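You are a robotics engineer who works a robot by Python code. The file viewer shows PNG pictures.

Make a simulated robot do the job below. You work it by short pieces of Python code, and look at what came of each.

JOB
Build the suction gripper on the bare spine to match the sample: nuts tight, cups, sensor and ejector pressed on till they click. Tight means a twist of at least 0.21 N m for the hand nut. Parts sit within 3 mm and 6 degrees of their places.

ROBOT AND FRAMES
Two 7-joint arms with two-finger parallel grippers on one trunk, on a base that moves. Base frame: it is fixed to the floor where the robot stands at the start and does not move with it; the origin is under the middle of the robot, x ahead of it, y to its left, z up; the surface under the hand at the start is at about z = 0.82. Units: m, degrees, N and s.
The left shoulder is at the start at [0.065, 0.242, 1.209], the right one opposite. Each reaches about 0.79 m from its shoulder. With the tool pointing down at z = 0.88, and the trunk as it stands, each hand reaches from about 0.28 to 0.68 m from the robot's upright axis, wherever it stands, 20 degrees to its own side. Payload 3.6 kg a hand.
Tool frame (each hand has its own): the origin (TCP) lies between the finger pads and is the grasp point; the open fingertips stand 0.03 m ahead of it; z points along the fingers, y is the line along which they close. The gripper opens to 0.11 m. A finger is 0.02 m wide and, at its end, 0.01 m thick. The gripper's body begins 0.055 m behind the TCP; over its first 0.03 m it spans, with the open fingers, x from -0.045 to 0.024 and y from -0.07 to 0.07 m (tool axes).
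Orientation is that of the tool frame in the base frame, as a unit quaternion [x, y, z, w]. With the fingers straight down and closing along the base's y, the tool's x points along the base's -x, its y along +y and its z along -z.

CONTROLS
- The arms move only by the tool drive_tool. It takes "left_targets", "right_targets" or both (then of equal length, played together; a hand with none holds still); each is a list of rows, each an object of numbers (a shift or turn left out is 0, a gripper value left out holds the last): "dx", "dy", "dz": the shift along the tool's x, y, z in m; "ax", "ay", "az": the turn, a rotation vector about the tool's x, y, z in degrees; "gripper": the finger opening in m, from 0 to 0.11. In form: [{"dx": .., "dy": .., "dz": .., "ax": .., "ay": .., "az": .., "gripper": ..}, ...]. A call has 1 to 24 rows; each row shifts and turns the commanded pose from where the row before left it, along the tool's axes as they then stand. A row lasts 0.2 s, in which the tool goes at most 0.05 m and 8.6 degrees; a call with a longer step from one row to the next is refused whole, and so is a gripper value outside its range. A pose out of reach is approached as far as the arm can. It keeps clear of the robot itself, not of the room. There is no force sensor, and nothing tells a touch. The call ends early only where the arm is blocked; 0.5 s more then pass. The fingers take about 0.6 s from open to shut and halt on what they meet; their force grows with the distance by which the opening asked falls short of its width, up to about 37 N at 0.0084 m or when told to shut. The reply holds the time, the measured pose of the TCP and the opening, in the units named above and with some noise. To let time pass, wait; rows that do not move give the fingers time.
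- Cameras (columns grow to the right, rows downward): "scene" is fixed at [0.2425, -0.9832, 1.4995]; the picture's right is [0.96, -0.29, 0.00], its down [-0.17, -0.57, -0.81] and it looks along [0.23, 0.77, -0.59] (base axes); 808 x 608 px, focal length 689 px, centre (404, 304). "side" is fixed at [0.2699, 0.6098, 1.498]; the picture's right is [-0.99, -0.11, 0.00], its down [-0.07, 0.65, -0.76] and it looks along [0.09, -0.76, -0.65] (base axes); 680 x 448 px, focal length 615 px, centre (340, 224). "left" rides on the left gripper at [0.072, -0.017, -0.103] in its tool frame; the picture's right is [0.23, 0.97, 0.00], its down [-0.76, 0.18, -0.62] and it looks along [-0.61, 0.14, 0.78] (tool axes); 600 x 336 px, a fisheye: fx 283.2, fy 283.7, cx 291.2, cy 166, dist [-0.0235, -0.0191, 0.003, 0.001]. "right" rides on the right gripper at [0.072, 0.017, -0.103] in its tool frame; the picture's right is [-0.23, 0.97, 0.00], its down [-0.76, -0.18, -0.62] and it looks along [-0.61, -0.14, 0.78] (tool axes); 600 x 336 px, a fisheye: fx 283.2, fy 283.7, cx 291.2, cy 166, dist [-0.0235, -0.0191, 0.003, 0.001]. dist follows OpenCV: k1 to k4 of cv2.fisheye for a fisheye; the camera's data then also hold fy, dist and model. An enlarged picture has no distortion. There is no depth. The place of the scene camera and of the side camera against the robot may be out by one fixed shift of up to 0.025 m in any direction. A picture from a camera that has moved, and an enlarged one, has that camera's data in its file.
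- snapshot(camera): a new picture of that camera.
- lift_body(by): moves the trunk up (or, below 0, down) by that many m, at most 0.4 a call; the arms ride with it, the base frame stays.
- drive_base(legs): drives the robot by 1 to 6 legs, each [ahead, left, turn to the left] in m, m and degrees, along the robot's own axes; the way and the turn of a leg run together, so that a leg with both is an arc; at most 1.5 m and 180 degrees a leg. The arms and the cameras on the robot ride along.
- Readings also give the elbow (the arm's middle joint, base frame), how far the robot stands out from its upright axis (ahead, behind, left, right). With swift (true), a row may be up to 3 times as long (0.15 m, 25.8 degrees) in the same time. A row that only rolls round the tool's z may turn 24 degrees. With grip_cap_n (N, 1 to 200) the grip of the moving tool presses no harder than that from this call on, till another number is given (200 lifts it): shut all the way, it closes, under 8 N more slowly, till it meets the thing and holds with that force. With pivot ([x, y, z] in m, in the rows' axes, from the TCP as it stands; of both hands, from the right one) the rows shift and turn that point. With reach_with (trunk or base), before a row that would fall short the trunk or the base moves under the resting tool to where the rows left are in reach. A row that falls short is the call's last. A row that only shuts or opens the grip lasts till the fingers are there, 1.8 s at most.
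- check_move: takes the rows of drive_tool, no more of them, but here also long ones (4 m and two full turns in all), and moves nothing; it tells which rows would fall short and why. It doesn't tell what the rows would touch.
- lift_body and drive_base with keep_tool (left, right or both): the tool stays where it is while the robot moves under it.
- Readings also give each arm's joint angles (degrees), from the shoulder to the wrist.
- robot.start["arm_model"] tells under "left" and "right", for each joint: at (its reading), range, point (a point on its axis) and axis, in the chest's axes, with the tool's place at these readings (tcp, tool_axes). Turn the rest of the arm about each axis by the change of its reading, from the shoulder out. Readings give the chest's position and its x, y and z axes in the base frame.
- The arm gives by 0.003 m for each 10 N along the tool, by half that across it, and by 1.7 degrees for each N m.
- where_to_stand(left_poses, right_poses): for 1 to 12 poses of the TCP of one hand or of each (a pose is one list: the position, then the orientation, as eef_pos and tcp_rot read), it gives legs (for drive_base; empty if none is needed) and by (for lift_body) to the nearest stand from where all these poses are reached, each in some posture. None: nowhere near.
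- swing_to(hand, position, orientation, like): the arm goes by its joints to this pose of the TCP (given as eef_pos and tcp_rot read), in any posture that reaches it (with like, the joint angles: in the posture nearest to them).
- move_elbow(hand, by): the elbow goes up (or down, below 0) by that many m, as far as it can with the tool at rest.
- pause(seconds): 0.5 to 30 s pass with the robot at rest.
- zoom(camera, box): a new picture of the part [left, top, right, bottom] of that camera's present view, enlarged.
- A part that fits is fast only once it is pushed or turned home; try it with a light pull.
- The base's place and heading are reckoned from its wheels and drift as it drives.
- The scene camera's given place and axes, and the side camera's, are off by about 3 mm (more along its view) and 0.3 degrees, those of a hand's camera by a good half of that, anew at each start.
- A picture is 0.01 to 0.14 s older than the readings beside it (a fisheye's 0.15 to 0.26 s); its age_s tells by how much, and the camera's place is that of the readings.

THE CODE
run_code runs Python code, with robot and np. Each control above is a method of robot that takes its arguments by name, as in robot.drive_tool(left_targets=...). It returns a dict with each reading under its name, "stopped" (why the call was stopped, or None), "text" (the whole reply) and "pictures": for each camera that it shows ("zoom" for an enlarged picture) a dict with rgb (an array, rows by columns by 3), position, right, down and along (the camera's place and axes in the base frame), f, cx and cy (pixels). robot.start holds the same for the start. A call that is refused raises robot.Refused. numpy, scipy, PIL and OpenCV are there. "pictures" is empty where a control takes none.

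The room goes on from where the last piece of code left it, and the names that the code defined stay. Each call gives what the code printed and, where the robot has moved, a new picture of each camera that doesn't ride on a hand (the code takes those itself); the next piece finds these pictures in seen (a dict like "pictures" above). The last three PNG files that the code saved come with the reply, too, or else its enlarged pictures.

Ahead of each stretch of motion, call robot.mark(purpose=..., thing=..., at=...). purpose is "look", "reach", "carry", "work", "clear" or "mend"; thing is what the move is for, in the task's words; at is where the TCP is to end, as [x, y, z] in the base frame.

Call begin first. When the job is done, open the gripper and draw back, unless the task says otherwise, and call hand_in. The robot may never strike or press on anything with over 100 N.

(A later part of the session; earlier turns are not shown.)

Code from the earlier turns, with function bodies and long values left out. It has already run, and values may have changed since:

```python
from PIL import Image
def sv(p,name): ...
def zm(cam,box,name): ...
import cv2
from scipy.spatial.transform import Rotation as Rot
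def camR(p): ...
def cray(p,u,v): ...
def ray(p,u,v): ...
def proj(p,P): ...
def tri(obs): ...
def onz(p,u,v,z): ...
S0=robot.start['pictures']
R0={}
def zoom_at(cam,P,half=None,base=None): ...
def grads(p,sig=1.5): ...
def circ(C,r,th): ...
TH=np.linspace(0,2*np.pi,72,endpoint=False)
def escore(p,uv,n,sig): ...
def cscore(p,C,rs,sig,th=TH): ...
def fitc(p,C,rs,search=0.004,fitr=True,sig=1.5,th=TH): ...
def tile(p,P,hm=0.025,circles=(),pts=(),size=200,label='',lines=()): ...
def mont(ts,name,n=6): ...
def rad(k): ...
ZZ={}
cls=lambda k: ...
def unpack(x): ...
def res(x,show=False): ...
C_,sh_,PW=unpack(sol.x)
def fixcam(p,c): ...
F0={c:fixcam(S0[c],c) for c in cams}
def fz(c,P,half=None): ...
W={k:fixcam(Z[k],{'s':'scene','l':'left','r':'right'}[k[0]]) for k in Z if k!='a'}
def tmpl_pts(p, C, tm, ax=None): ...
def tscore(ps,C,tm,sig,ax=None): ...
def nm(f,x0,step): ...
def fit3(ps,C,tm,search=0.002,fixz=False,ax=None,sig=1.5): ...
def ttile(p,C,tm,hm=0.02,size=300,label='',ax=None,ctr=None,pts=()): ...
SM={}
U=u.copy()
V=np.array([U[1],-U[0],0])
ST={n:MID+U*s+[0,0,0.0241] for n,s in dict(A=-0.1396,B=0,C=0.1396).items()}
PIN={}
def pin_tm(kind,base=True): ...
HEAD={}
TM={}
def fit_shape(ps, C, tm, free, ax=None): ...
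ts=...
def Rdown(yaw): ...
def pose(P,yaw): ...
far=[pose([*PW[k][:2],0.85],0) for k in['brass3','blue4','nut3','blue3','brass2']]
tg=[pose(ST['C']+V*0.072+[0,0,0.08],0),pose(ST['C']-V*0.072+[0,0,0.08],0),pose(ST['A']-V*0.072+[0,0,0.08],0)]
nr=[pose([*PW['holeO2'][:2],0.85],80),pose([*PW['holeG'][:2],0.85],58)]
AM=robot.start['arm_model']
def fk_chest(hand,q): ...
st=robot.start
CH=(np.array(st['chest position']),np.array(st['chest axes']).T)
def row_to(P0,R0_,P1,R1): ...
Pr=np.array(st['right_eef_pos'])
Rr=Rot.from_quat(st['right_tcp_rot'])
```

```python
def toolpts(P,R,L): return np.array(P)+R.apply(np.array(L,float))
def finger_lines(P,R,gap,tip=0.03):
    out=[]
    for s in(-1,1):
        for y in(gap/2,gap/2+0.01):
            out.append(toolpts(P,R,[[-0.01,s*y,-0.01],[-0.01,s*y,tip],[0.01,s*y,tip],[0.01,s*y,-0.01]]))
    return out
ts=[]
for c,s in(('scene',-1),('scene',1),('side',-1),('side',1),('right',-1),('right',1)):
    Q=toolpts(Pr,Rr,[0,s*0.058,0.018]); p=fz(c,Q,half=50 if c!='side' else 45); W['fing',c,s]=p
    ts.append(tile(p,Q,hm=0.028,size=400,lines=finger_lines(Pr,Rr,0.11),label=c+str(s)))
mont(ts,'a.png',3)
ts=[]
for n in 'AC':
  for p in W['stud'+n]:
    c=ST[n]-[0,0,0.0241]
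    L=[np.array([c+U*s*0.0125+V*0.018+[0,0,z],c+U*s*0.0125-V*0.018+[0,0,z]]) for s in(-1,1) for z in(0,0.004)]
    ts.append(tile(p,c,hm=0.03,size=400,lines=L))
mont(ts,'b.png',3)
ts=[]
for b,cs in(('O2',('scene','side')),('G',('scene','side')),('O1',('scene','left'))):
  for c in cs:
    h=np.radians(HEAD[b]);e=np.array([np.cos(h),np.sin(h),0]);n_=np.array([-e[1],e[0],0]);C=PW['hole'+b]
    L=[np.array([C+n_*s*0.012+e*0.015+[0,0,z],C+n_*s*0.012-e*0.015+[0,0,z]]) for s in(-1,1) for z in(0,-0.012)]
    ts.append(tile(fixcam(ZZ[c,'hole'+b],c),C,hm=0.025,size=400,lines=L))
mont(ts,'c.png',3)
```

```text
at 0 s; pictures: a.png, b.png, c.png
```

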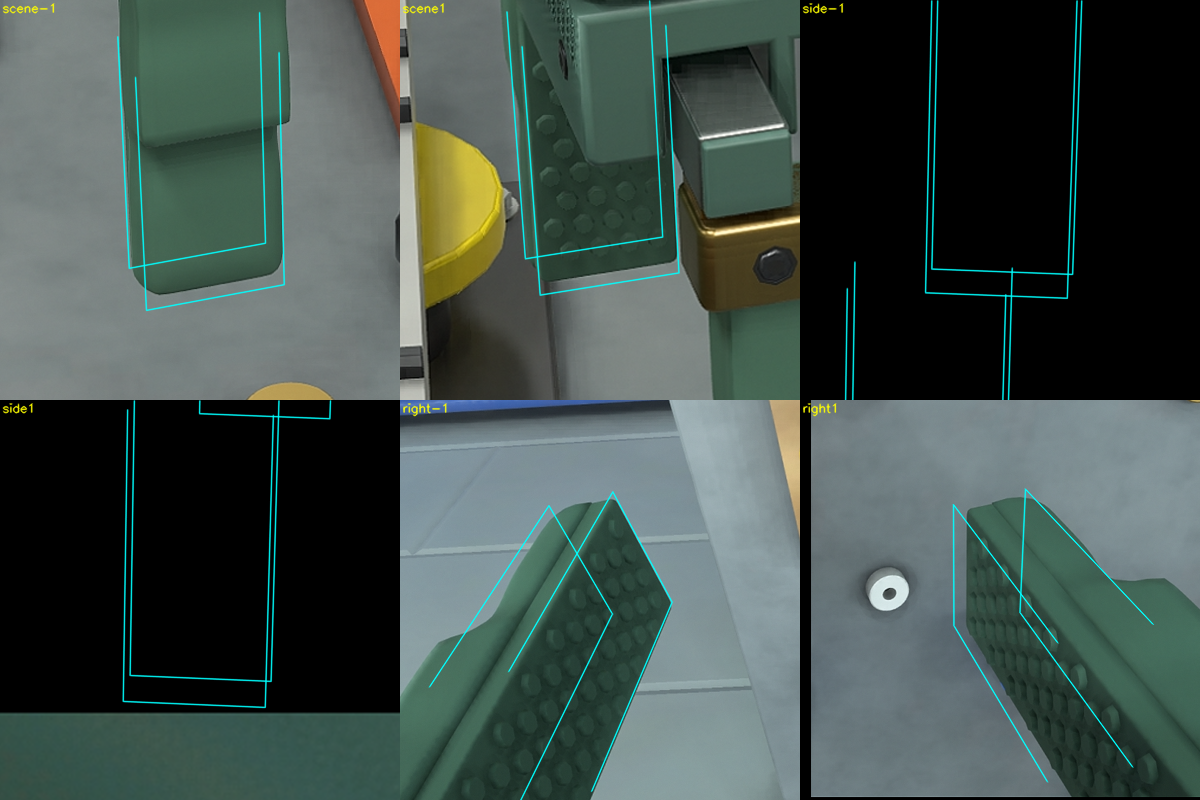

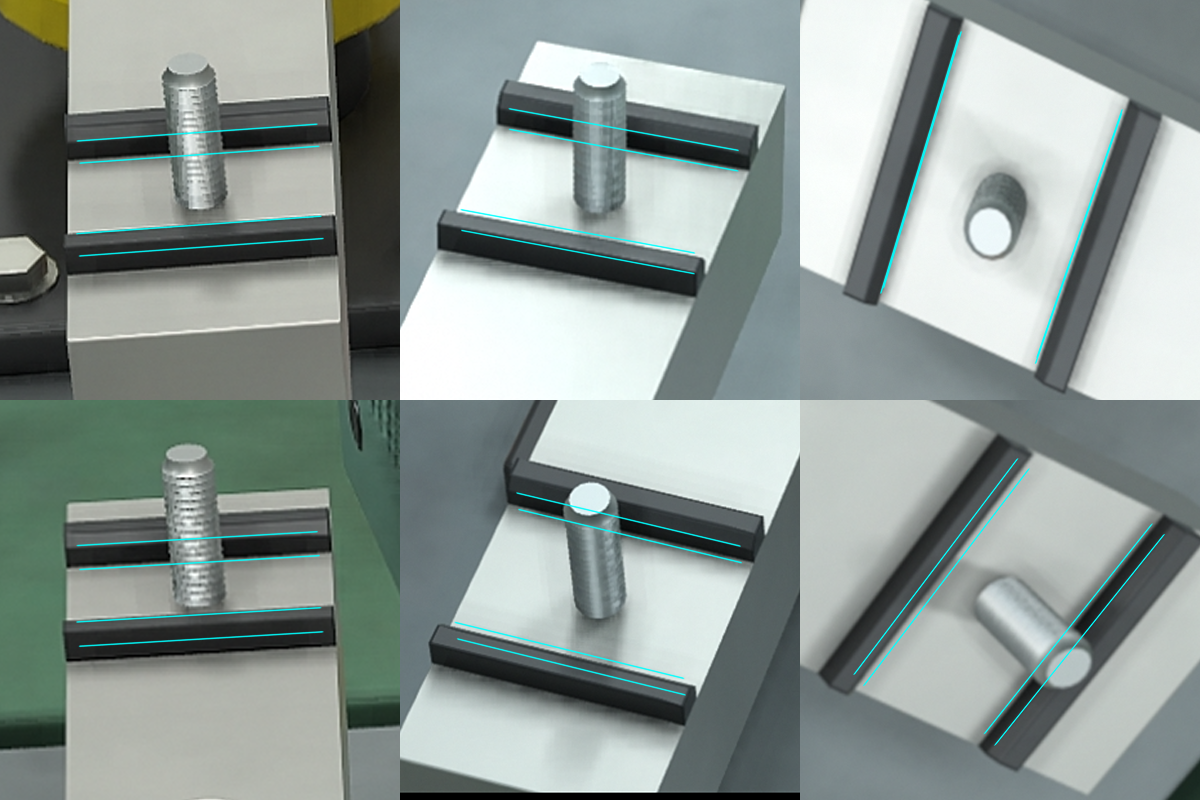

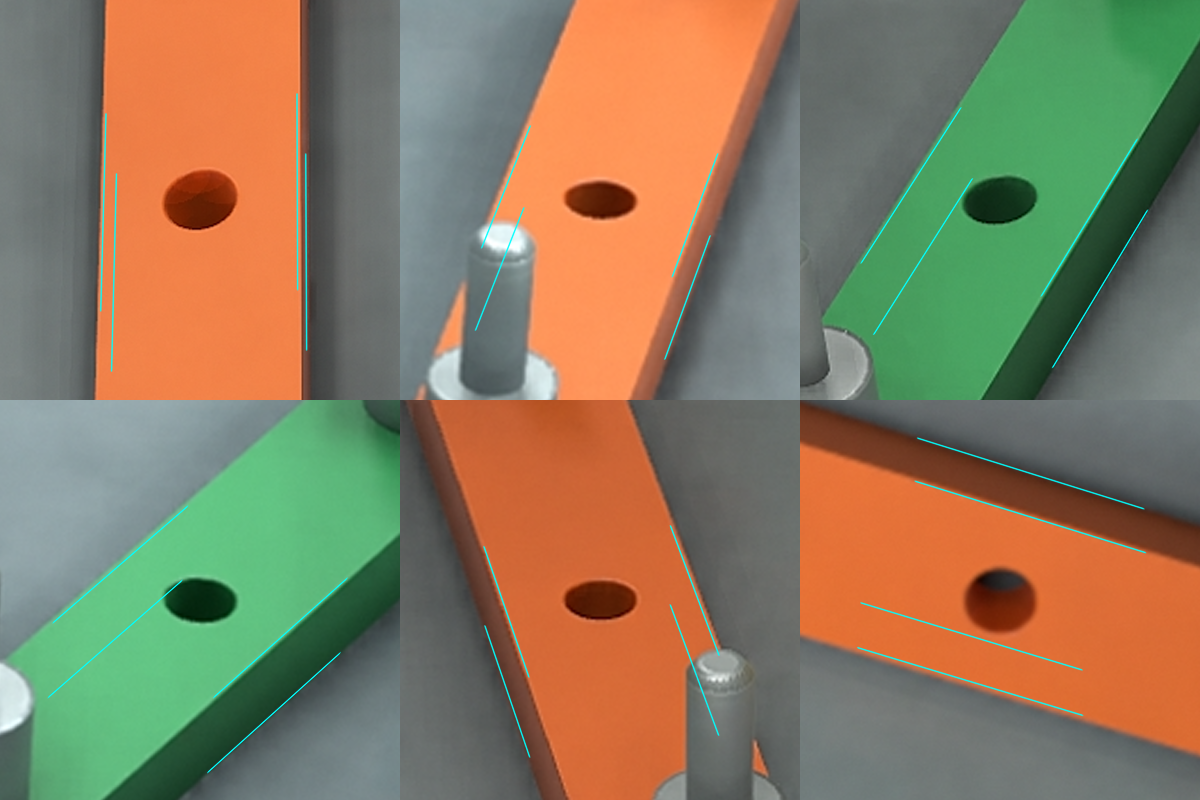

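```python
for i in range(3):
    r=robot.snapshot(camera='right'); print(r['text'],{k:v for k,v in r.items() if k not in('pictures','text')},{k:v for k,v in r['pictures']['right'].items() if k!='rgb'})
r=robot.check_move(right_targets=[dict(dz=0.001)]); print({k:v for k,v in r.items() if k!='pictures'})
# nominal camera in the tool frame
for h,P,R in(('left',np.array(st['left_eef_pos']),Rot.from_quat(st['left_tcp_rot'])),('right',Pr,Rr)):
    p=S0[h]; print(h,R.inv().apply(p['position']-P),R.inv().apply(camR(p)))
# sample box
print('box top corners',onz(F0['scene'],577,257,0.911),onz(F0['scene'],463,266,0.911),onz(F0['side'],197,176,0.911),onz(F0['side'],92,310,0.911))
print('box bottom',onz(F0['scene'],569,303,0.8212),onz(F0['scene'],465,311,0.8212),onz(F0['side'],203,221,0.8212))
print('sample spine end',onz(W['sa'],345,435,0.9907),onz(W['sa'],489,426,0.9907))
im=F0['scene']['rgb'].copy()
for z in np.arange(0.3,1.2,0.1):
    for r_,col in((0.1,(255,0,0)),(0.15,(255,255,0))):
        cv2.polylines(im,[np.round(proj(F0['scene'],circ([0,0,z],r_,TH))).astype(np.int32)],True,col,1)
    cv2.putText(im,'%.1f'%z,tuple(int(a) for a in proj(F0['scene'],[0.15,-0.04,z])),0,0.4,(255,255,255))
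Image.fromarray(im).save('a.png')
a=fixcam(robot.zoom(camera='scene',box=[560,280,808,608])['pictures']['zoom'],'scene'); W['wa']=a; sv(a,'b.png')
a=fixcam(robot.zoom(camera='side',box=[60,0,330,180])['pictures']['zoom'],'side'); W['wb']=a; sv(a,'c.png')
```

```text
taken {'stopped': None, 'taken': ''} {'position': array([ 0.2723, -0.4366,  1.2499]), 'right': array([0.2262, 0.974 , 0.0001]), 'down': array([ 0.7626, -0.1772,  0.6223]), 'along': array([ 0.6061, -0.1406, -0.7829]), 'f': 283.2, 'cx': 291.2, 'cy': 166.0, 'fy': 283.7, 'dist': array([-0.0235, -0.0191,  0.003 ,  0.001 ]), 'model': 'fisheye', 'age_s': 0.217}
taken {'stopped': None, 'taken': ''} {'position': array([ 0.2723, -0.4366,  1.2499]), 'right': array([0.2262, 0.974 , 0.0001]), 'down': array([ 0.7626, -0.1772,  0.6223]), 'along': array([ 0.6061, -0.1406, -0.7829]), 'f': 283.2, 'cx': 291.2, 'cy': 166.0, 'fy': 283.7, 'dist': array([-0.0235, -0.0191,  0.003 ,  0.001 ]), 'model': 'fisheye', 'age_s': 0.217}
taken {'stopped': None, 'taken': ''} {'position': array([ 0.2723, -0.4366,  1.2499]), 'right': array([0.2262, 0.974 , 0.0001]), 'down': array([ 0.7626, -0.1772,  0.6223]), 'along': array([ 0.6061, -0.1406, -0.7829]), 'f': 283.2, 'cx': 291.2, 'cy': 166.0, 'fy': 283.7, 'dist': array([-0.0235, -0.0191,  0.003 ,  0.001 ]), 'model': 'fisheye', 'age_s': 0.217}
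{'stopped': None, 'text': 'every row is in reach', 'every row is in reach': ''}
left [ 0.0733 -0.0166 -0.1024] [[ 0.227   0.9739  0.0014]
 [-0.7598  0.178  -0.6253]
 [-0.6092  0.1409  0.7804]]
right [ 0.0721  0.0177 -0.1022] [[-0.2262  0.9741 -0.0001]
 [-0.7625 -0.1772 -0.6222]
 [-0.6061 -0.1406  0.7829]]
box top corners [ 0.7617 -0.1832  0.911 ] [ 0.5806 -0.1552  0.911 ] [ 0.5817 -0.1551  0.911 ] [0.629 0.136 0.911]
box bottom [ 0.7619 -0.1832  0.8212] [ 0.5896 -0.1538  0.8212] [ 0.5836 -0.1498  0.8212]
sample spine end [ 0.6493 -0.1848  0.9907] [ 0.6877 -0.1915  0.9907]
at 0 s; pictures: scene, side, a.png, b.png, c.png
```

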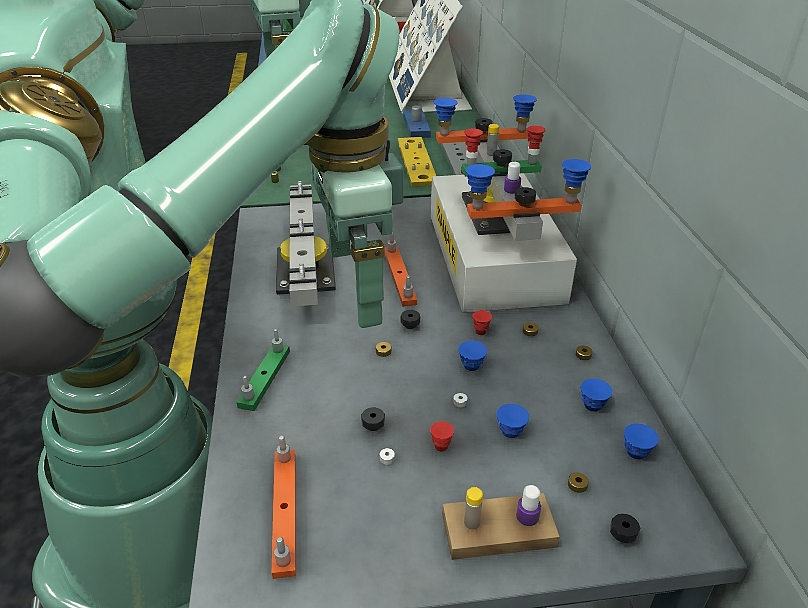

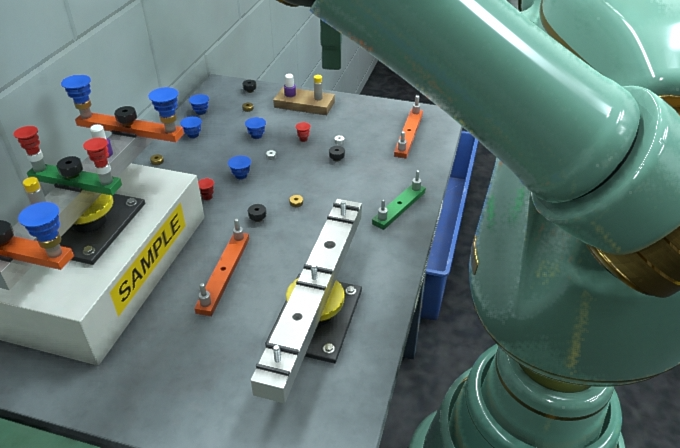

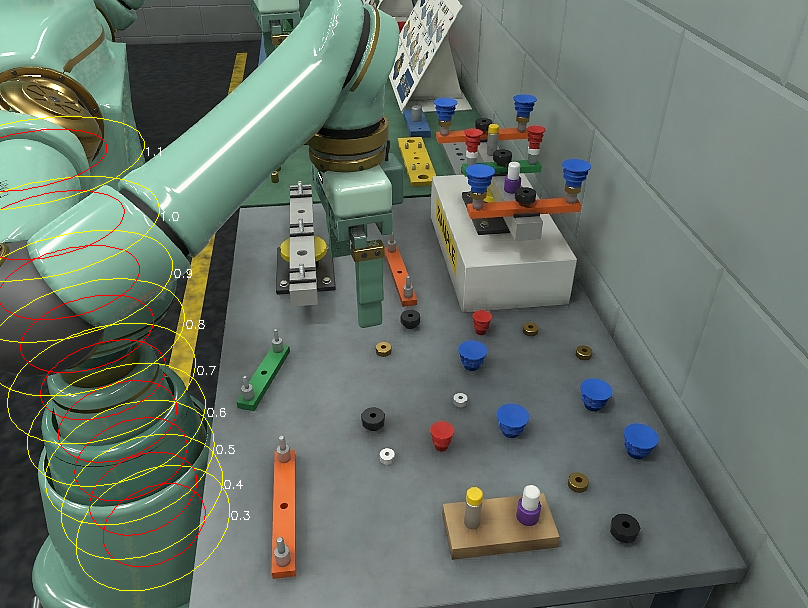

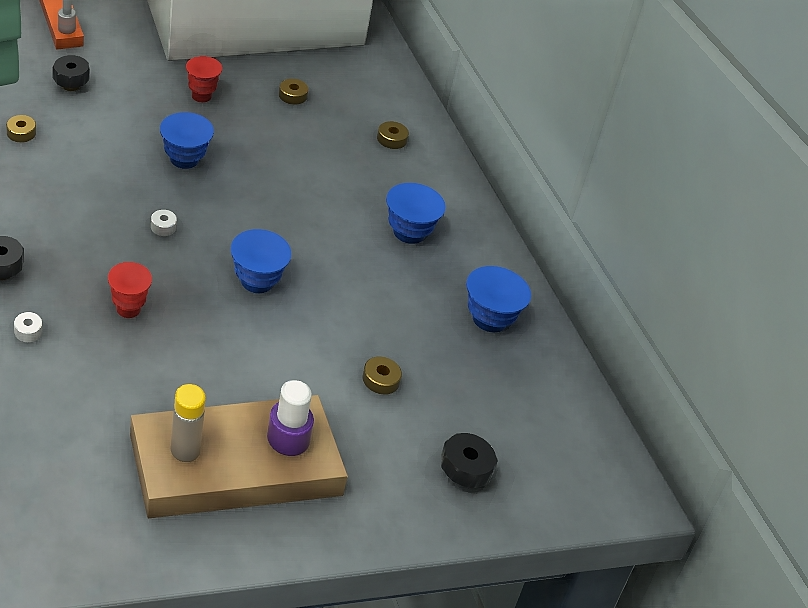

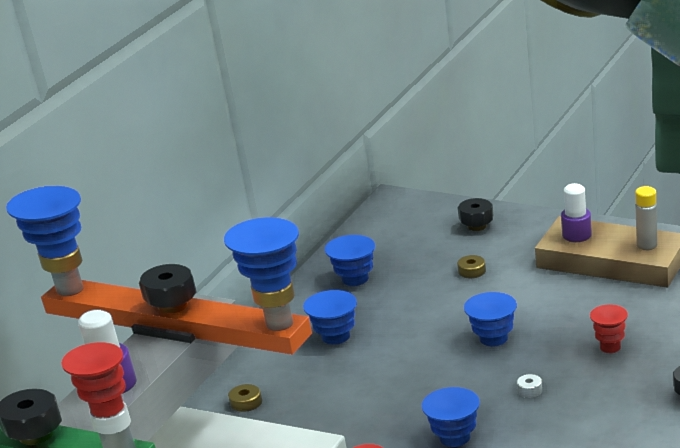

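```python
X,e=tri([(W['wa'],727,470),(W['wb'],363,138)]); print('wall',X,e,X@V)
for k in PW: print(k,'V %.3f U %.3f'%(PW[k]@V,PW[k]@U))
print('box',np.array([0.7617,-0.1832,0])@V,np.array([0.7617,-0.1832,0])@U,np.array([0.5806,-0.1552,0])@V,'spine end',np.array([0.6493,-0.1848,0])@V,np.array([0.6493,-0.1848,0])@U,'cupAf',SM['blueAf']@V,SM['blueAf']@U)
def rv(ax,a):
    K=np.array([[0,-ax[2],ax[1]],[ax[2],0,-ax[0]],[-ax[1],ax[0],0]]); return np.eye(3)+np.sin(a)*K+(1-np.cos(a))*K@K
MM={h:dict(at=np.array(AM[h]['at']),pt=np.array(AM[h]['point']),ax=np.array([np.array(a)/np.linalg.norm(a) for a in AM[h]['axis']]),tcp=np.array(AM[h]['tcp']),T=Rot.from_matrix(np.array(AM[h]['tool_axes']).T).as_matrix(),rg=np.array(AM[h]['range'])) for h in('left','right')}
def fk(hand,q,ch):
    m=MM[hand]; R=ch[1].copy();t=ch[0].copy(); pts=[];axs=[]
    for i in range(7):
        p=m['pt'][i];ax=m['ax'][i]; pts.append(R@p+t);axs.append(R@ax)
        Rj=rv(ax,np.radians(q[i]-m['at'][i])); t=t+R@(p-Rj@p); R=R@Rj
    return R@m['tcp']+t,R@m['T'],np.array(pts),np.array(axs)
def ik(hand,P,R,ch,q0,it=40,free7=False):
    q=np.array(q0,float); rg=MM[hand]['rg'].copy(); Rm=R.as_matrix()
    if free7: rg[6]=[-1000,1000]
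    for _ in range(it):
        p,Rc,pts,axs=fk(hand,q,ch); e=np.r_[P-p,0.2*Rot.from_matrix(Rm@Rc.T).as_rotvec()]
        if np.linalg.norm(e)<1e-4: break
        J=np.vstack([np.cross(axs,p-pts).T,0.2*axs.T]); act=np.ones(7)
        for _2 in range(3):
            Ja=J*act; dq=np.degrees(Ja.T@np.linalg.solve(Ja@Ja.T+1e-4*np.eye(6),e))
            b=((q<=rg[:,0]+1e-6)&(dq<0))|((q>=rg[:,1]-1e-6)&(dq>0))
            if not b.any(): break
            act[b]=0
        dq*=min(1,15/max(1e-9,np.abs(dq).max())); q=np.clip(q+dq,rg[:,0],rg[:,1])
    return q,np.linalg.norm(e),pts
def chest_at(x,y,hd,by):
    Rz=Rot.from_euler('z',hd,degrees=True).as_matrix()
    return (np.array([x,y,by])+Rz@np.array([0.0466,-0.002,1.2116]),Rz@CH[1])
SH=np.array([0.0195,-0.2414,0])
pts_={k:np.r_[PW[k][:2],0.853] for k in PW if not k.startswith('hole')}
pts_.update({n+s:ST[n]+V*d*(0.0518 if n=='B' else 0.07175)+[0,0,0.07] for n in 'ABC' for s,d in(('n',-1),('f',1))})
for x,y,hd,by in[(0,-0.2,45,0),(0,-0.2,60,0),(-0.02,-0.2,50,0),(0,-0.15,40,0),(0.02,-0.1,30,0),(0.02,-0.1,45,0),(0.03,-0.05,30,-0.05),(0.03,0,20,-0.1),(0.03,-0.05,20,-0.1)]:
    ch=chest_at(x,y,hd,by); s=ch[1]@SH+ch[0]
    d={k:np.linalg.norm(P+[0,0,0.19]-s) for k,P in pts_.items()}; o=sorted(d,key=d.get)
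    print((x,y,hd,by),'edge %.3f'%(0.2238-np.array([x,y,0])@V),s,[(k,round(float(d[k]),3)) for k in o[:2]+o[-6:]])
```

```text
wall [ 0.7253 -0.67    0.8689] [np.float64(0.1), np.float64(0.1)] 0.8264252719051228
brass1 V 0.465 U -0.139
brass2 V 0.697 U -0.120
brass3 V 0.761 U -0.185
brass4 V 0.672 U -0.418
white1 V 0.558 U -0.261
white2 V 0.447 U -0.348
nut1 V 0.514 U -0.082
nut2 V 0.435 U -0.289
nut3 V 0.699 U -0.493
blue1 V 0.589 U -0.188
blue2 V 0.613 U -0.322
blue3 V 0.737 U -0.290
blue4 V 0.763 U -0.378
red1 V 0.620 U -0.111
red2 V 0.519 U -0.336
holeO1 V 0.513 U 0.055
holeO2 V 0.320 U -0.412
holeG V 0.290 U -0.176
holeE V 0.352 U 0.030
holeS V 0.352 U 0.169
sensor V 0.529 U -0.468
ejector V 0.593 U -0.468
box 0.7815436212823422 -0.05420975957226513 0.5983082671770237 spine end 0.6709688492521446 -0.07444684904851737 cupAf 0.6189639593302885 -0.03967576070943611
(0, -0.2, 45, 0) edge 0.191 [ 0.2187 -0.3255  1.2091] [('nut2', 0.235), ('An', 0.246), ('blue3', 0.496), ('nut3', 0.505), ('Cn', 0.524), ('brass3', 0.528), ('blue4', 0.529), ('Cf', 0.546)]
(0, -0.2, 60, 0) edge 0.191 [ 0.2438 -0.2646  1.2091] [('An', 0.182), ('Af', 0.229), ('brass4', 0.465), ('Cf', 0.481), ('blue3', 0.487), ('brass3', 0.506), ('nut3', 0.523), ('blue4', 0.53)]
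(-0.02, -0.2, 50, 0) edge 0.210 [ 0.2088 -0.3059  1.2091] [('An', 0.229), ('nut2', 0.245), ('Cn', 0.507), ('blue3', 0.509), ('nut3', 0.523), ('Cf', 0.533), ('brass3', 0.537), ('blue4', 0.544)]
(0, -0.15, 40, 0) edge 0.199 [ 0.207  -0.2941  1.2091] [('An', 0.219), ('nut2', 0.249), ('Cn', 0.496), ('blue3', 0.513), ('Cf', 0.524), ('nut3', 0.532), ('brass3', 0.539), ('blue4', 0.55)]
(0.02, -0.1, 30, 0) edge 0.187 [ 0.1988 -0.2778  1.2091] [('An', 0.206), ('nut2', 0.259), ('brass2', 0.499), ('Cf', 0.514), ('blue3', 0.524), ('brass3', 0.547), ('nut3', 0.547), ('blue4', 0.563)]
(0.02, -0.1, 45, 0) edge 0.187 [ 0.2387 -0.2255  1.2091] [('An', 0.145), ('Af', 0.209), ('ejector', 0.46), ('brass4', 0.492), ('blue3', 0.504), ('brass3', 0.515), ('nut3', 0.552), ('blue4', 0.553)]
(0.03, -0.05, 30, -0.05) edge 0.186 [ 0.2088 -0.2278  1.1591] [('An', 0.156), ('Af', 0.235), ('brass2', 0.473), ('brass4', 0.499), ('blue3', 0.516), ('brass3', 0.53), ('nut3', 0.559), ('blue4', 0.564)]
(0.03, 0, 20, -0.1) edge 0.194 [ 0.1752 -0.2062  1.1091] [('An', 0.171), ('nut2', 0.264), ('brass2', 0.497), ('brass4', 0.529), ('blue3', 0.546), ('brass3', 0.558), ('nut3', 0.59), ('blue4', 0.596)]
(0.03, -0.05, 20, -0.1) edge 0.186 [ 0.1752 -0.2562  1.1091] [('An', 0.209), ('nut2', 0.239), ('brass4', 0.5), ('Cf', 0.513), ('blue3', 0.53), ('brass3', 0.551), ('nut3', 0.557), ('blue4', 0.573)]
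at 0 s; pictures: none, as the robot has not moved
```

```python
a=fixcam(robot.zoom(camera='scene',box=[230,70,490,335])['pictures']['zoom'],'scene'); W['g']=a
sv(a,'b.png')
im=a['rgb'].copy()
def dl(im,p,L,col,closed=True): cv2.polylines(im,[np.round(proj(p,L)*16).astype(np.int32)],closed,col,1,cv2.LINE_AA,4)
for z,col in((-0.055,(255,0,0)),(-0.085,(255,255,0)),(-0.115,(0,0,255))):
    dl(im,a,toolpts(Pr,Rr,[[-0.045,-0.06,z],[0.024,-0.06,z],[0.024,0.06,z],[-0.045,0.06,z]]),col)
for z in(-0.13,-0.16,-0.19):
    dl(im,a,circ(Pr+[0,0,-z],0.04,TH),(255,0,255))
cv2.circle(im,tuple(int(v) for v in proj(a,S0['right']['position'])),4,(255,0,0),-1)
Image.fromarray(im).save('a.png')
Pl=np.array(st['left_eef_pos']);Rl=Rot.from_quat(st['left_tcp_rot'])
ts=[]
for c,s in(('side',-1),('side',1),('left',-1),('left',1)):
    Q=toolpts(Pl,Rl,[0,s*0.058,0.018]); p=fz(c,Q,half=50 if c!='side' else 45); W['fingL',c,s]=p
    ts.append(tile(p,Q,hm=0.028,size=400,lines=finger_lines(Pl,Rl,0.11),label=c+str(s)))
mont(ts,'c.png',2)
```

```text
at 0 s; pictures: b.png, a.png, c.png
```

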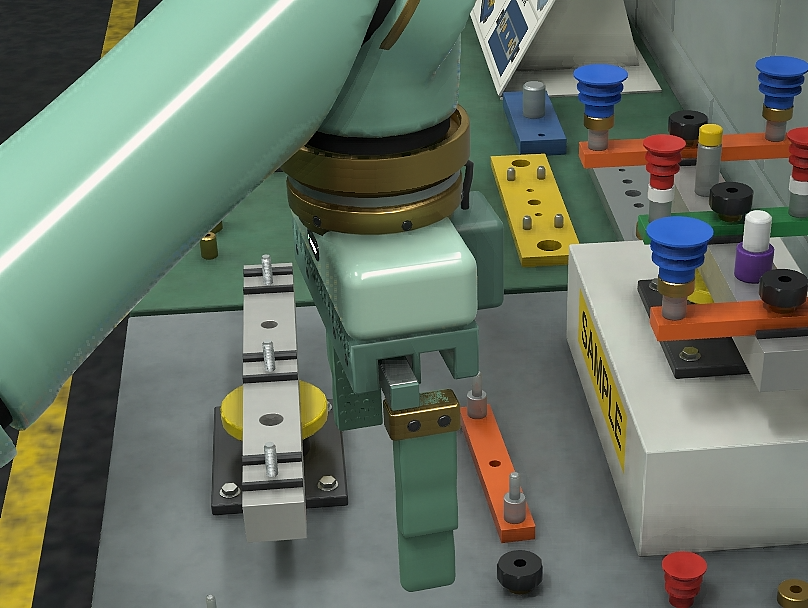

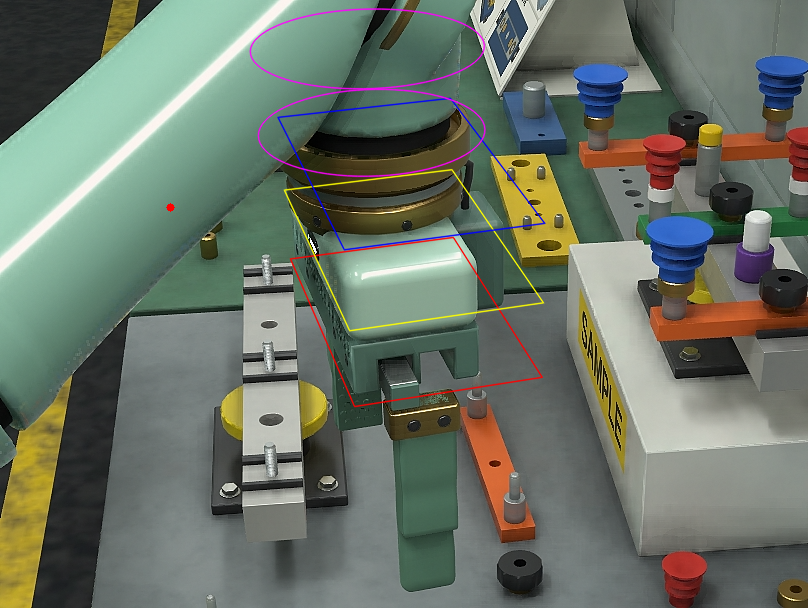

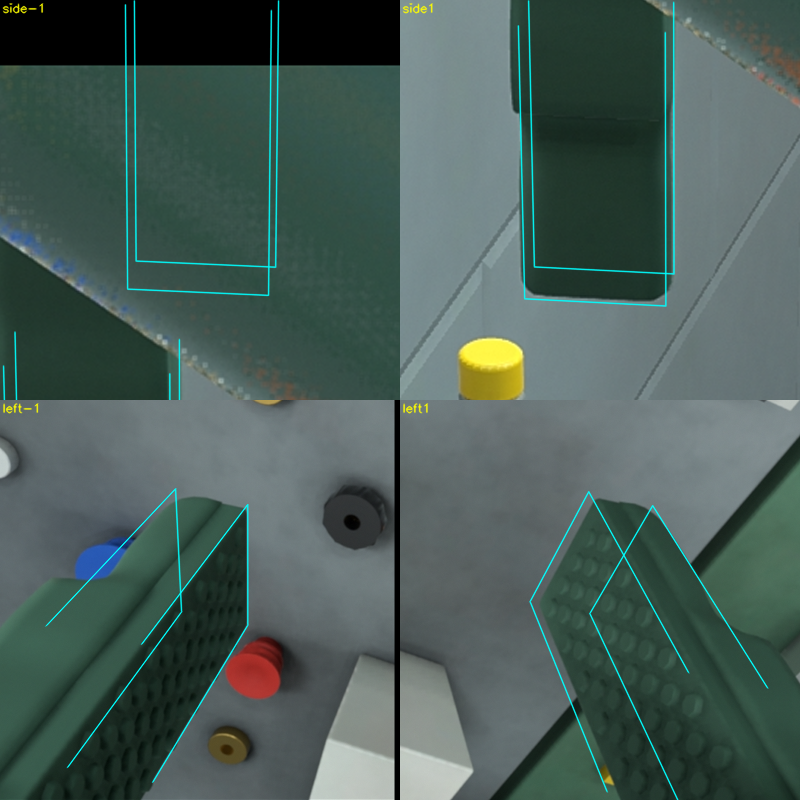

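```python
from scipy.spatial.transform import Slerp
CMD={'left':[Pl.copy(),Rdown(0),0.11],'right':[Pr.copy(),Rdown(0),0.11]}
LAST=dict(robot.start)
def dense(P0,wps,blend):
    pts=[np.array(P0,float)]+[np.array(w,float) for w in wps]
    pts=[p for i,p in enumerate(pts) if i==0 or np.linalg.norm(p-pts[i-1])>1e-7]
    if len(pts)==1: return np.array([pts[0],pts[0]])
    out=[pts[0]]
    for i in range(1,len(pts)-1):
        a,b,c=pts[i-1:i+2]; la,lc=np.linalg.norm(a-b),np.linalg.norm(c-b)
        ra=min(blend,la*(0.5 if i>1 else 0.6)); rc=min(blend,lc*(0.5 if i<len(pts)-2 else 0.6))
        p0=b+(a-b)/la*ra;p2=b+(c-b)/lc*rc
        for t in np.linspace(0,1,15): out.append((1-t)**2*p0+2*t*(1-t)*b+t*t*p2)
    out.append(pts[-1]); return np.array(out)
def prof(n,ra=2.5,rb=3.0):
    t=np.arange(n)+0.5; v=np.minimum(1,np.minimum(t/ra,(n-t)/rb)); return np.cumsum(v)/v.sum()
def plan(hand,wps,R1=None,grip=None,n=None,step=0.045,blend=0.06,rot=(0,1),gr=(0,1),start=None,Rmid=None):
    P0,R0_,g0=start or CMD[hand]; D=dense(P0,wps,blend); s=np.r_[0,np.cumsum(np.linalg.norm(np.diff(D,axis=0),axis=1))]; L=s[-1]
    R1=R0_ if R1 is None else R1
    sl=Slerp([0,1],Rot.concatenate([R0_,R1])) if Rmid is None else Slerp([0,0.5,1],Rot.concatenate([R0_,Rmid,R1]))
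    for m in ([n] if n else range(1,200)):
        f=prof(m); Ps=np.array([[np.interp(x*L,s,D[:,i]) if L>0 else D[0,i] for i in range(3)] for x in f])
        Rs=sl(np.clip((f-rot[0])/(rot[1]-rot[0]),0,1))
        Ra=Rot.concatenate([R0_,Rs]); da=np.degrees((Ra[:-1].inv()*Ra[1:]).magnitude())
        if n or (np.linalg.norm(np.diff(np.vstack([P0,Ps]),axis=0),axis=1).max()<=step and da.max()<=8.4): break
    gs=[None if grip is None or x<gr[0] else grip for x in f]
    return [(Ps[i],Rs[i],gs[i]) for i in range(len(f))]
def torows(hand,path,start=None):
    P,R,g=start or CMD[hand]; rows=[]
    for P1,R1,g1 in path:
        r=row_to(P,R,P1,R1)
        if g1 is not None: r['gripper']=float(g1)
        rows.append(r); P,R=P1,R1
    return rows
def endof(hand,path,start=None):
    g=(start or CMD[hand])[2]
    for p in path:
        if p[2] is not None: g=p[2]
    return [np.array(path[-1][0]),path[-1][1],g]
def chk(**paths):
    for h,path in paths.items():
        k=int(np.ceil(len(path)/24)); sub=path[::-1][::k][::-1]
        print(h,len(path),'rows:',robot.check_move(**{h+'_targets':torows(h,sub)})['text'])
def yawof(R): x=R.apply([-1,0,0]); return np.degrees(np.arctan2(x[1],x[0]))
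def meas(hand,r=None):
    r=r or LAST; return np.array(r[hand+'_eef_pos']),Rot.from_quat(r[hand+'_tcp_rot'])
def show(hand):
    P,R=meas(hand); print(hand,'t',LAST['time'],'P',P,'err mm',np.round((P-CMD[hand][0])*1e3,1),'rot err',np.round((R*CMD[hand][1].inv()).as_rotvec(degrees=True),2),'gap',LAST[hand+'_finger_gap'],'q',LAST[hand+'_joint angles'],'elbow',LAST[hand+'_elbow'],'chest',LAST['chest position'])
def run(quiet=False,opts={},**paths):
    global LAST
    n=max(len(p) for p in paths.values()); paths={h:list(p)+[(p[-1][0],p[-1][1],None)]*(n-len(p)) for h,p in paths.items()}
    k=int(np.ceil(n/24)); cuts=np.linspace(0,n,k+1).round().astype(int)
    for a,b in zip(cuts[:-1],cuts[1:]):
        r=robot.drive_tool(**{h+'_targets':torows(h,p[a:b]) for h,p in paths.items()},**opts); LAST=r
        for h,p in paths.items(): CMD[h]=endof(h,p[a:b])
        if r['stopped']:
            print('STOPPED',r['text']); raise RuntimeError('stopped')
    if not quiet:
        for h in paths: show(h)
    return r
pl=plan('left',[np.r_[PW['holeO1'][:2]-[0.01,0],1.05],np.r_[PW['holeO1'][:2],0.89]],Rdown(HEAD['O1']),grip=0.05,rot=(0,0.85),blend=0.1)
pr=plan('right',[np.r_[PW['holeO2'][:2],1.0],np.r_[PW['holeO2'][:2],0.89]],Rdown(HEAD['O2']),grip=0.05,rot=(0,0.9),n=len(pl),blend=0.1)
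chk(left=pl,right=pr)
YS=np.degrees(np.arctan2(V[1],V[0])); print(YS)
e=endof('left',pl); p2=plan('left',[np.r_[e[0][:2],1.0],ST['C']+[0,0,0.07],ST['C']+[0,0,0.01]],Rdown(YS),start=e,rot=(0.2,0.9)); chk(left=pl+p2)
e=endof('right',pr); p2=plan('right',[np.r_[e[0][:2],1.0],ST['A']+[0,0,0.07],ST['A']+[0,0,0.01]],Rdown(YS),start=e,rot=(0.2,0.9)); 
e=endof('right',p2); p3=plan('right',[e[0]+[0,0,0.06],np.r_[PW['holeG'][:2],1.0],np.r_[PW['holeG'][:2],0.858]],Rdown(HEAD['G']),start=e); 
e=endof('right',p3); p4=plan('right',[np.r_[e[0][:2],1.05],ST['B']+[0,0,0.1],ST['B']+[0,0,0.01]],Rdown(YS),start=e); 
chk(right=pr+p2+p3+p4)
```

```text
left 15 rows: every row is in reach
right 15 rows: every row is in reach
-9.55579168940915
left 34 rows: every row is in reach
right 60 rows: right hand would fall short: row 8, 9, 10, 11, 12, 13, 14, 15, 16, 17, 18, 19, 20 (row 8: joint 4 at its end (1 is at the shoulder); short by 0.07 m and 18.0 degrees; another posture of the arm reaches the last pose; with reach_with the robot looks for a place from which the rows are in reach)
at 0 s; pictures: scene, side
```

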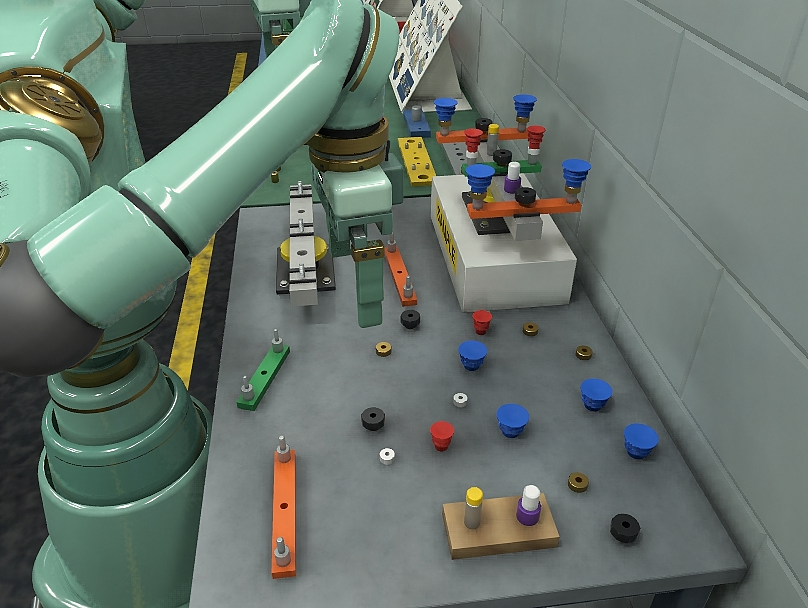

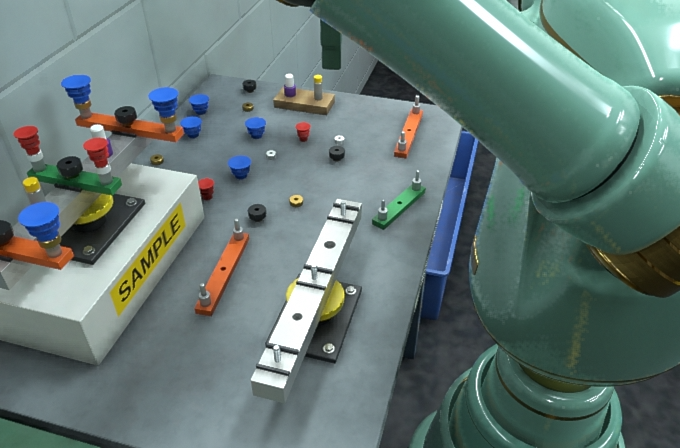

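```python
q=np.array(st['right_joint angles'])
for q4 in(2,10,20,30,120,130,140,144):
    q[3]=q4; p,R,pts,_=fk('right',q,CH); print(q4,np.linalg.norm(pts[5]-pts[1]))
e=endof('right',pr); p2=plan('right',[np.r_[e[0][:2],0.95],[0.38,-0.33,0.99],ST['A']+[0,0,0.07],ST['A']+[0,0,0.01]],Rdown(YS),start=e,rot=(0.2,0.9),blend=0.1); 
chk(right=pr+p2)
e=endof('right',p2); p3=plan('right',[e[0]+[0,0,0.04],[0.33,-0.18,0.975],np.r_[PW['holeG'][:2],0.89],np.r_[PW['holeG'][:2],0.858]],Rdown(HEAD['G']),start=e); 
chk(right=pr+p2+p3)
e=endof('right',p3); p4=plan('right',[np.r_[e[0][:2],0.89],[0.35,-0.2,1.02],ST['B']+[0,0,0.1],ST['B']+[0,0,0.01]],Rdown(YS),start=e); 
chk(right=pr+p2+p3+p4)
```

```text
2 0.6009455640383135
10 0.6028212039425943
20 0.6010422408061981
30 0.5946959048419381
120 0.3511007585966649
130 0.30717208564069876
140 0.26096118911474386
144 0.24192312172971658
right 34 rows: right hand would fall short: row 15, 16, 17 (row 15: the arm would meet the other arm; short by 0.044 m and 12.0 degrees; another posture of the arm reaches the last pose; with reach_with the robot looks for a place from which the rows are in reach)
right 45 rows: right hand would fall short: row 15, 16, 17, 18, 19, 20, 22 (row 15: the arm would meet the other arm; short by 0.014 m and 4.0 degrees; another posture of the arm reaches the last pose; with reach_with the robot looks for a place from which the rows are in reach)
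right 59 rows: right hand would fall short: row 10, 11, 12, 13, 14, 15, 16, 17, 18, 19, 20 (row 10: the arm would meet the other arm; short by 0.013 m and 4.0 degrees; another posture of the arm reaches the last pose; with reach_with the robot looks for a place from which the rows are in reach)
at 0 s; pictures: scene, side
```

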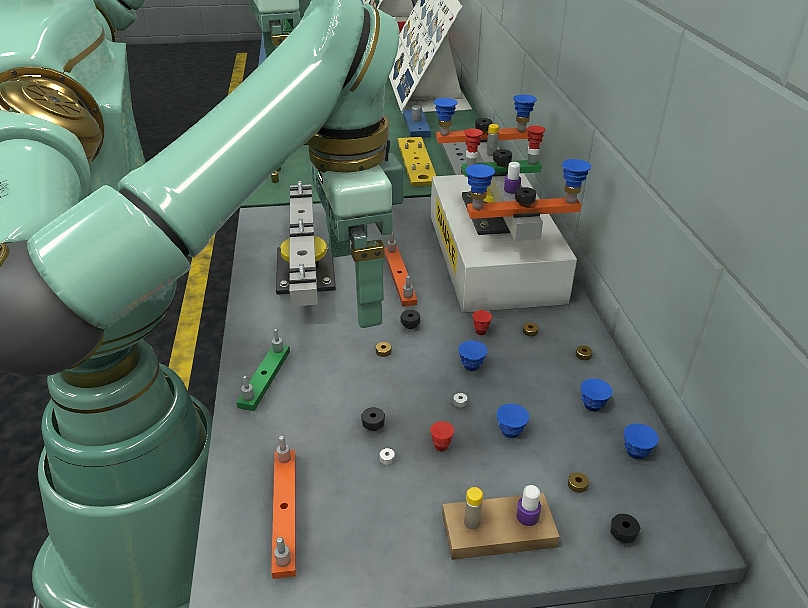

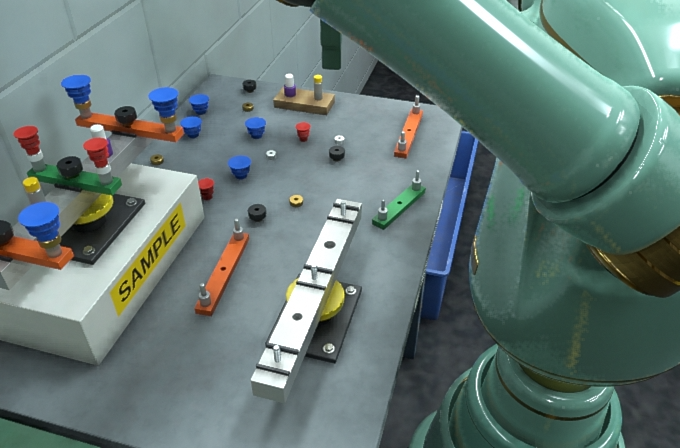

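```python
robot.mark(purpose='reach',thing='the two orange cross bars',at=[float(v) for v in pl[-1][0]])
r=run(left=pl,right=pr); print(r['text'])
HP={}
for h in('left','right'):
    HP[h]=robot.snapshot(camera=h)['pictures'][h]; P,R=meas(h); print(h,CMD[h][1].inv().apply(HP[h]['position']-CMD[h][0]),R.inv().apply(HP[h]['position']-P))
Image.fromarray(np.hstack([HP['left']['rgb'],HP['right']['rgb']])).save('a.png')
```

```text
left t 3.6 P [ 0.5174 -0.0305  0.8871] err mm [ 1.9  0.2 -2.9] rot err [-0.08 -0.08  0.3 ] gap 0.0499 q [93.3, -1.7, -110.3, 63.6, -108.3, 83.0, -54.1] elbow [0.3754, 0.2063, 1.1745] chest [0.0462, -0.001, 1.2083]
right t 3.6 P [ 0.2459 -0.4606  0.888 ] err mm [-1.7 -1.3 -2. ] rot err [ 0.22 -0.26 -0.05] gap 0.0502 q [67.1, 105.5, -94.0, 129.4, 92.9, -69.6, -33.2] elbow [0.0181, -0.548, 1.234] chest [0.0462, -0.001, 1.2083]
time: 3.6
left_eef_pos: [0.5174, -0.0305, 0.8871]
left_tcp_rot: [-0.675, 0.738, -0.001, 0.0]
left_finger_gap: 0.0499
left_joint angles: [93.3, -1.7, -110.3, 63.6, -108.3, 83.0, -54.1]
left_elbow: [0.3754, 0.2063, 1.1745]
right_eef_pos: [0.2459, -0.4606, 0.888]
right_tcp_rot: [-0.646, 0.764, 0.0, 0.003]
right_finger_gap: 0.0502
right_joint angles: [67.1, 105.5, -94.0, 129.4, 92.9, -69.6, -33.2]
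right_elbow: [0.0181, -0.548, 1.234]
left joints allow a turn about the tool's z of: [120.0, -240.0]
right joints allow a turn about the tool's z of: [200.0, -140.0]
trunk travel left (down, up): [-0.325, 0.439]
robot x, y, heading: [-0.0007, 0.0028, 0.2]
stands out: [0.576, 0.281, 0.301, 0.613]
chest position: [0.0462, -0.001, 1.2083]
chest axes: [[0.9917, 0.0, -0.1289], [0.0, 1.0, 0.0003], [0.1289, -0.0003, 0.9917]]
left [ 0.0708 -0.0189 -0.1025] [ 0.0713 -0.0169 -0.1053]
right [ 0.0745  0.0174 -0.1018] [ 0.0725  0.0155 -0.1042]
at 4 s; pictures: scene, side, a.png
```

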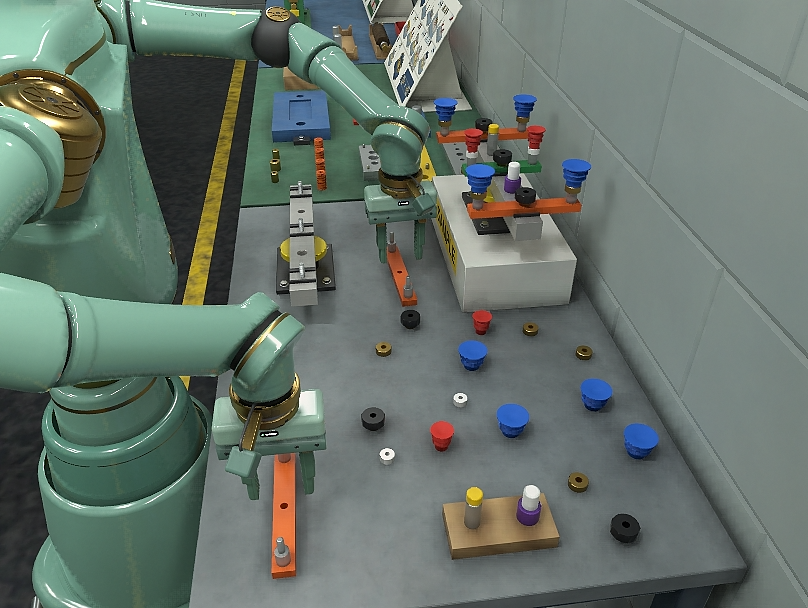

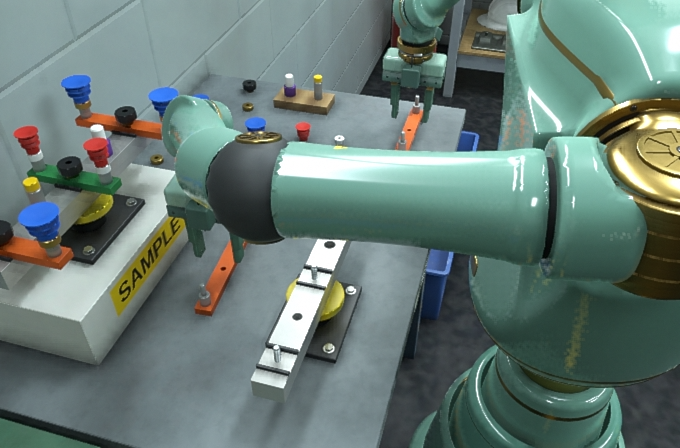

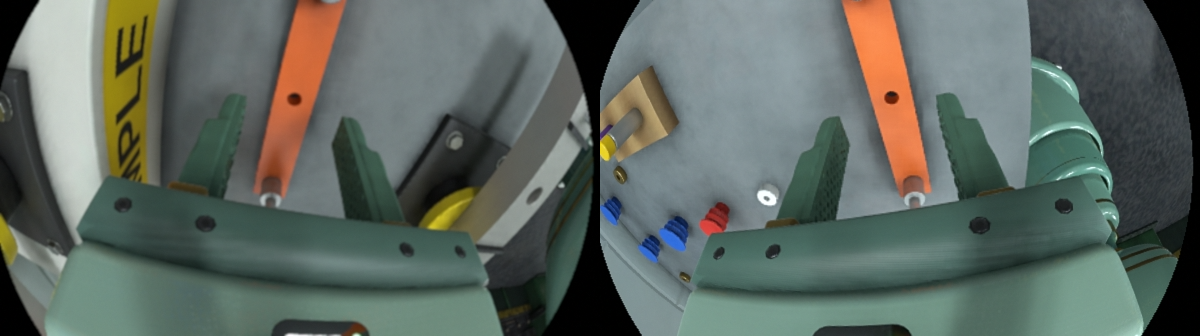

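```python
for h in('left','right'):
    print(h,HP[h]['position'],HP[h]['along'],HP[h]['right'])
    for i in range(2):
        p=robot.snapshot(camera=h)['pictures'][h]; print(h,p['position'],p['along'],p['right'],p['age_s'])
    HP[h]=p
CT={'left':np.array([0.072,-0.017,-0.103]),'right':np.array([0.072,0.017,-0.103])}
def nomR(h):
    a=-CT[h]+np.array([0,0,-0.01]); s=1 if h=='left' else -1
    return camR(dict(right=[0.2262*s,0.974,0],down=[-0.7622,0.177*s,-0.6226],along=[-0.6064,0.1408*s,0.7826]))
CR={h:nomR(h) for h in CT}
def tcp_from_cam(h,p):
    R=Rot.from_matrix(camR(p).T@CR[h]); return np.array(p['position'])-R.apply(CT[h]),R
ts=[]
for h in('left','right'):
    P,R=tcp_from_cam(h,HP[h]); print(h,P,(P-CMD[h][0])*1e3,(R*CMD[h][1].inv()).as_rotvec(degrees=True))
    for c in('scene','side'):
        Q=toolpts(P,R,[0,0,0.015]); p=fz(c,Q); W['hov',h,c]=p
        ts.append(tile(p,Q,hm=0.042,size=600,lines=finger_lines(P,R,0.05),label=h+c))
mont(ts,'a.png',2)
```

```text
left [ 0.5277 -0.1029  0.9925] [-0.0851  0.6174 -0.782 ] [-0.9906 -0.1373 -0.0006]
left [ 0.5277 -0.1029  0.9925] [-0.0851  0.6174 -0.782 ] [-0.9906 -0.1373 -0.0006] 0.188
left [ 0.5277 -0.1029  0.9925] [-0.0851  0.6174 -0.782 ] [-0.9906 -0.1373 -0.0006] 0.188
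right [ 0.2181 -0.5299  0.9918] [ 0.2451  0.5768 -0.7792] [-0.9221  0.3869 -0.0036]
right [ 0.2181 -0.5299  0.9918] [ 0.2451  0.5768 -0.7792] [-0.9221  0.3869 -0.0036] 0.207
right [ 0.2181 -0.5299  0.9918] [ 0.2451  0.5768 -0.7792] [-0.9221  0.3869 -0.0036] 0.207
left [ 0.5173 -0.0296  0.8896] [ 1.8092  1.101  -0.4366] [ 0.0535 -0.0283  0.2285]
right [ 0.2475 -0.4614  0.8892] [-0.054  -2.1687 -0.8058] [ 0.1992 -0.309  -0.1661]
at 4 s; pictures: a.png
```

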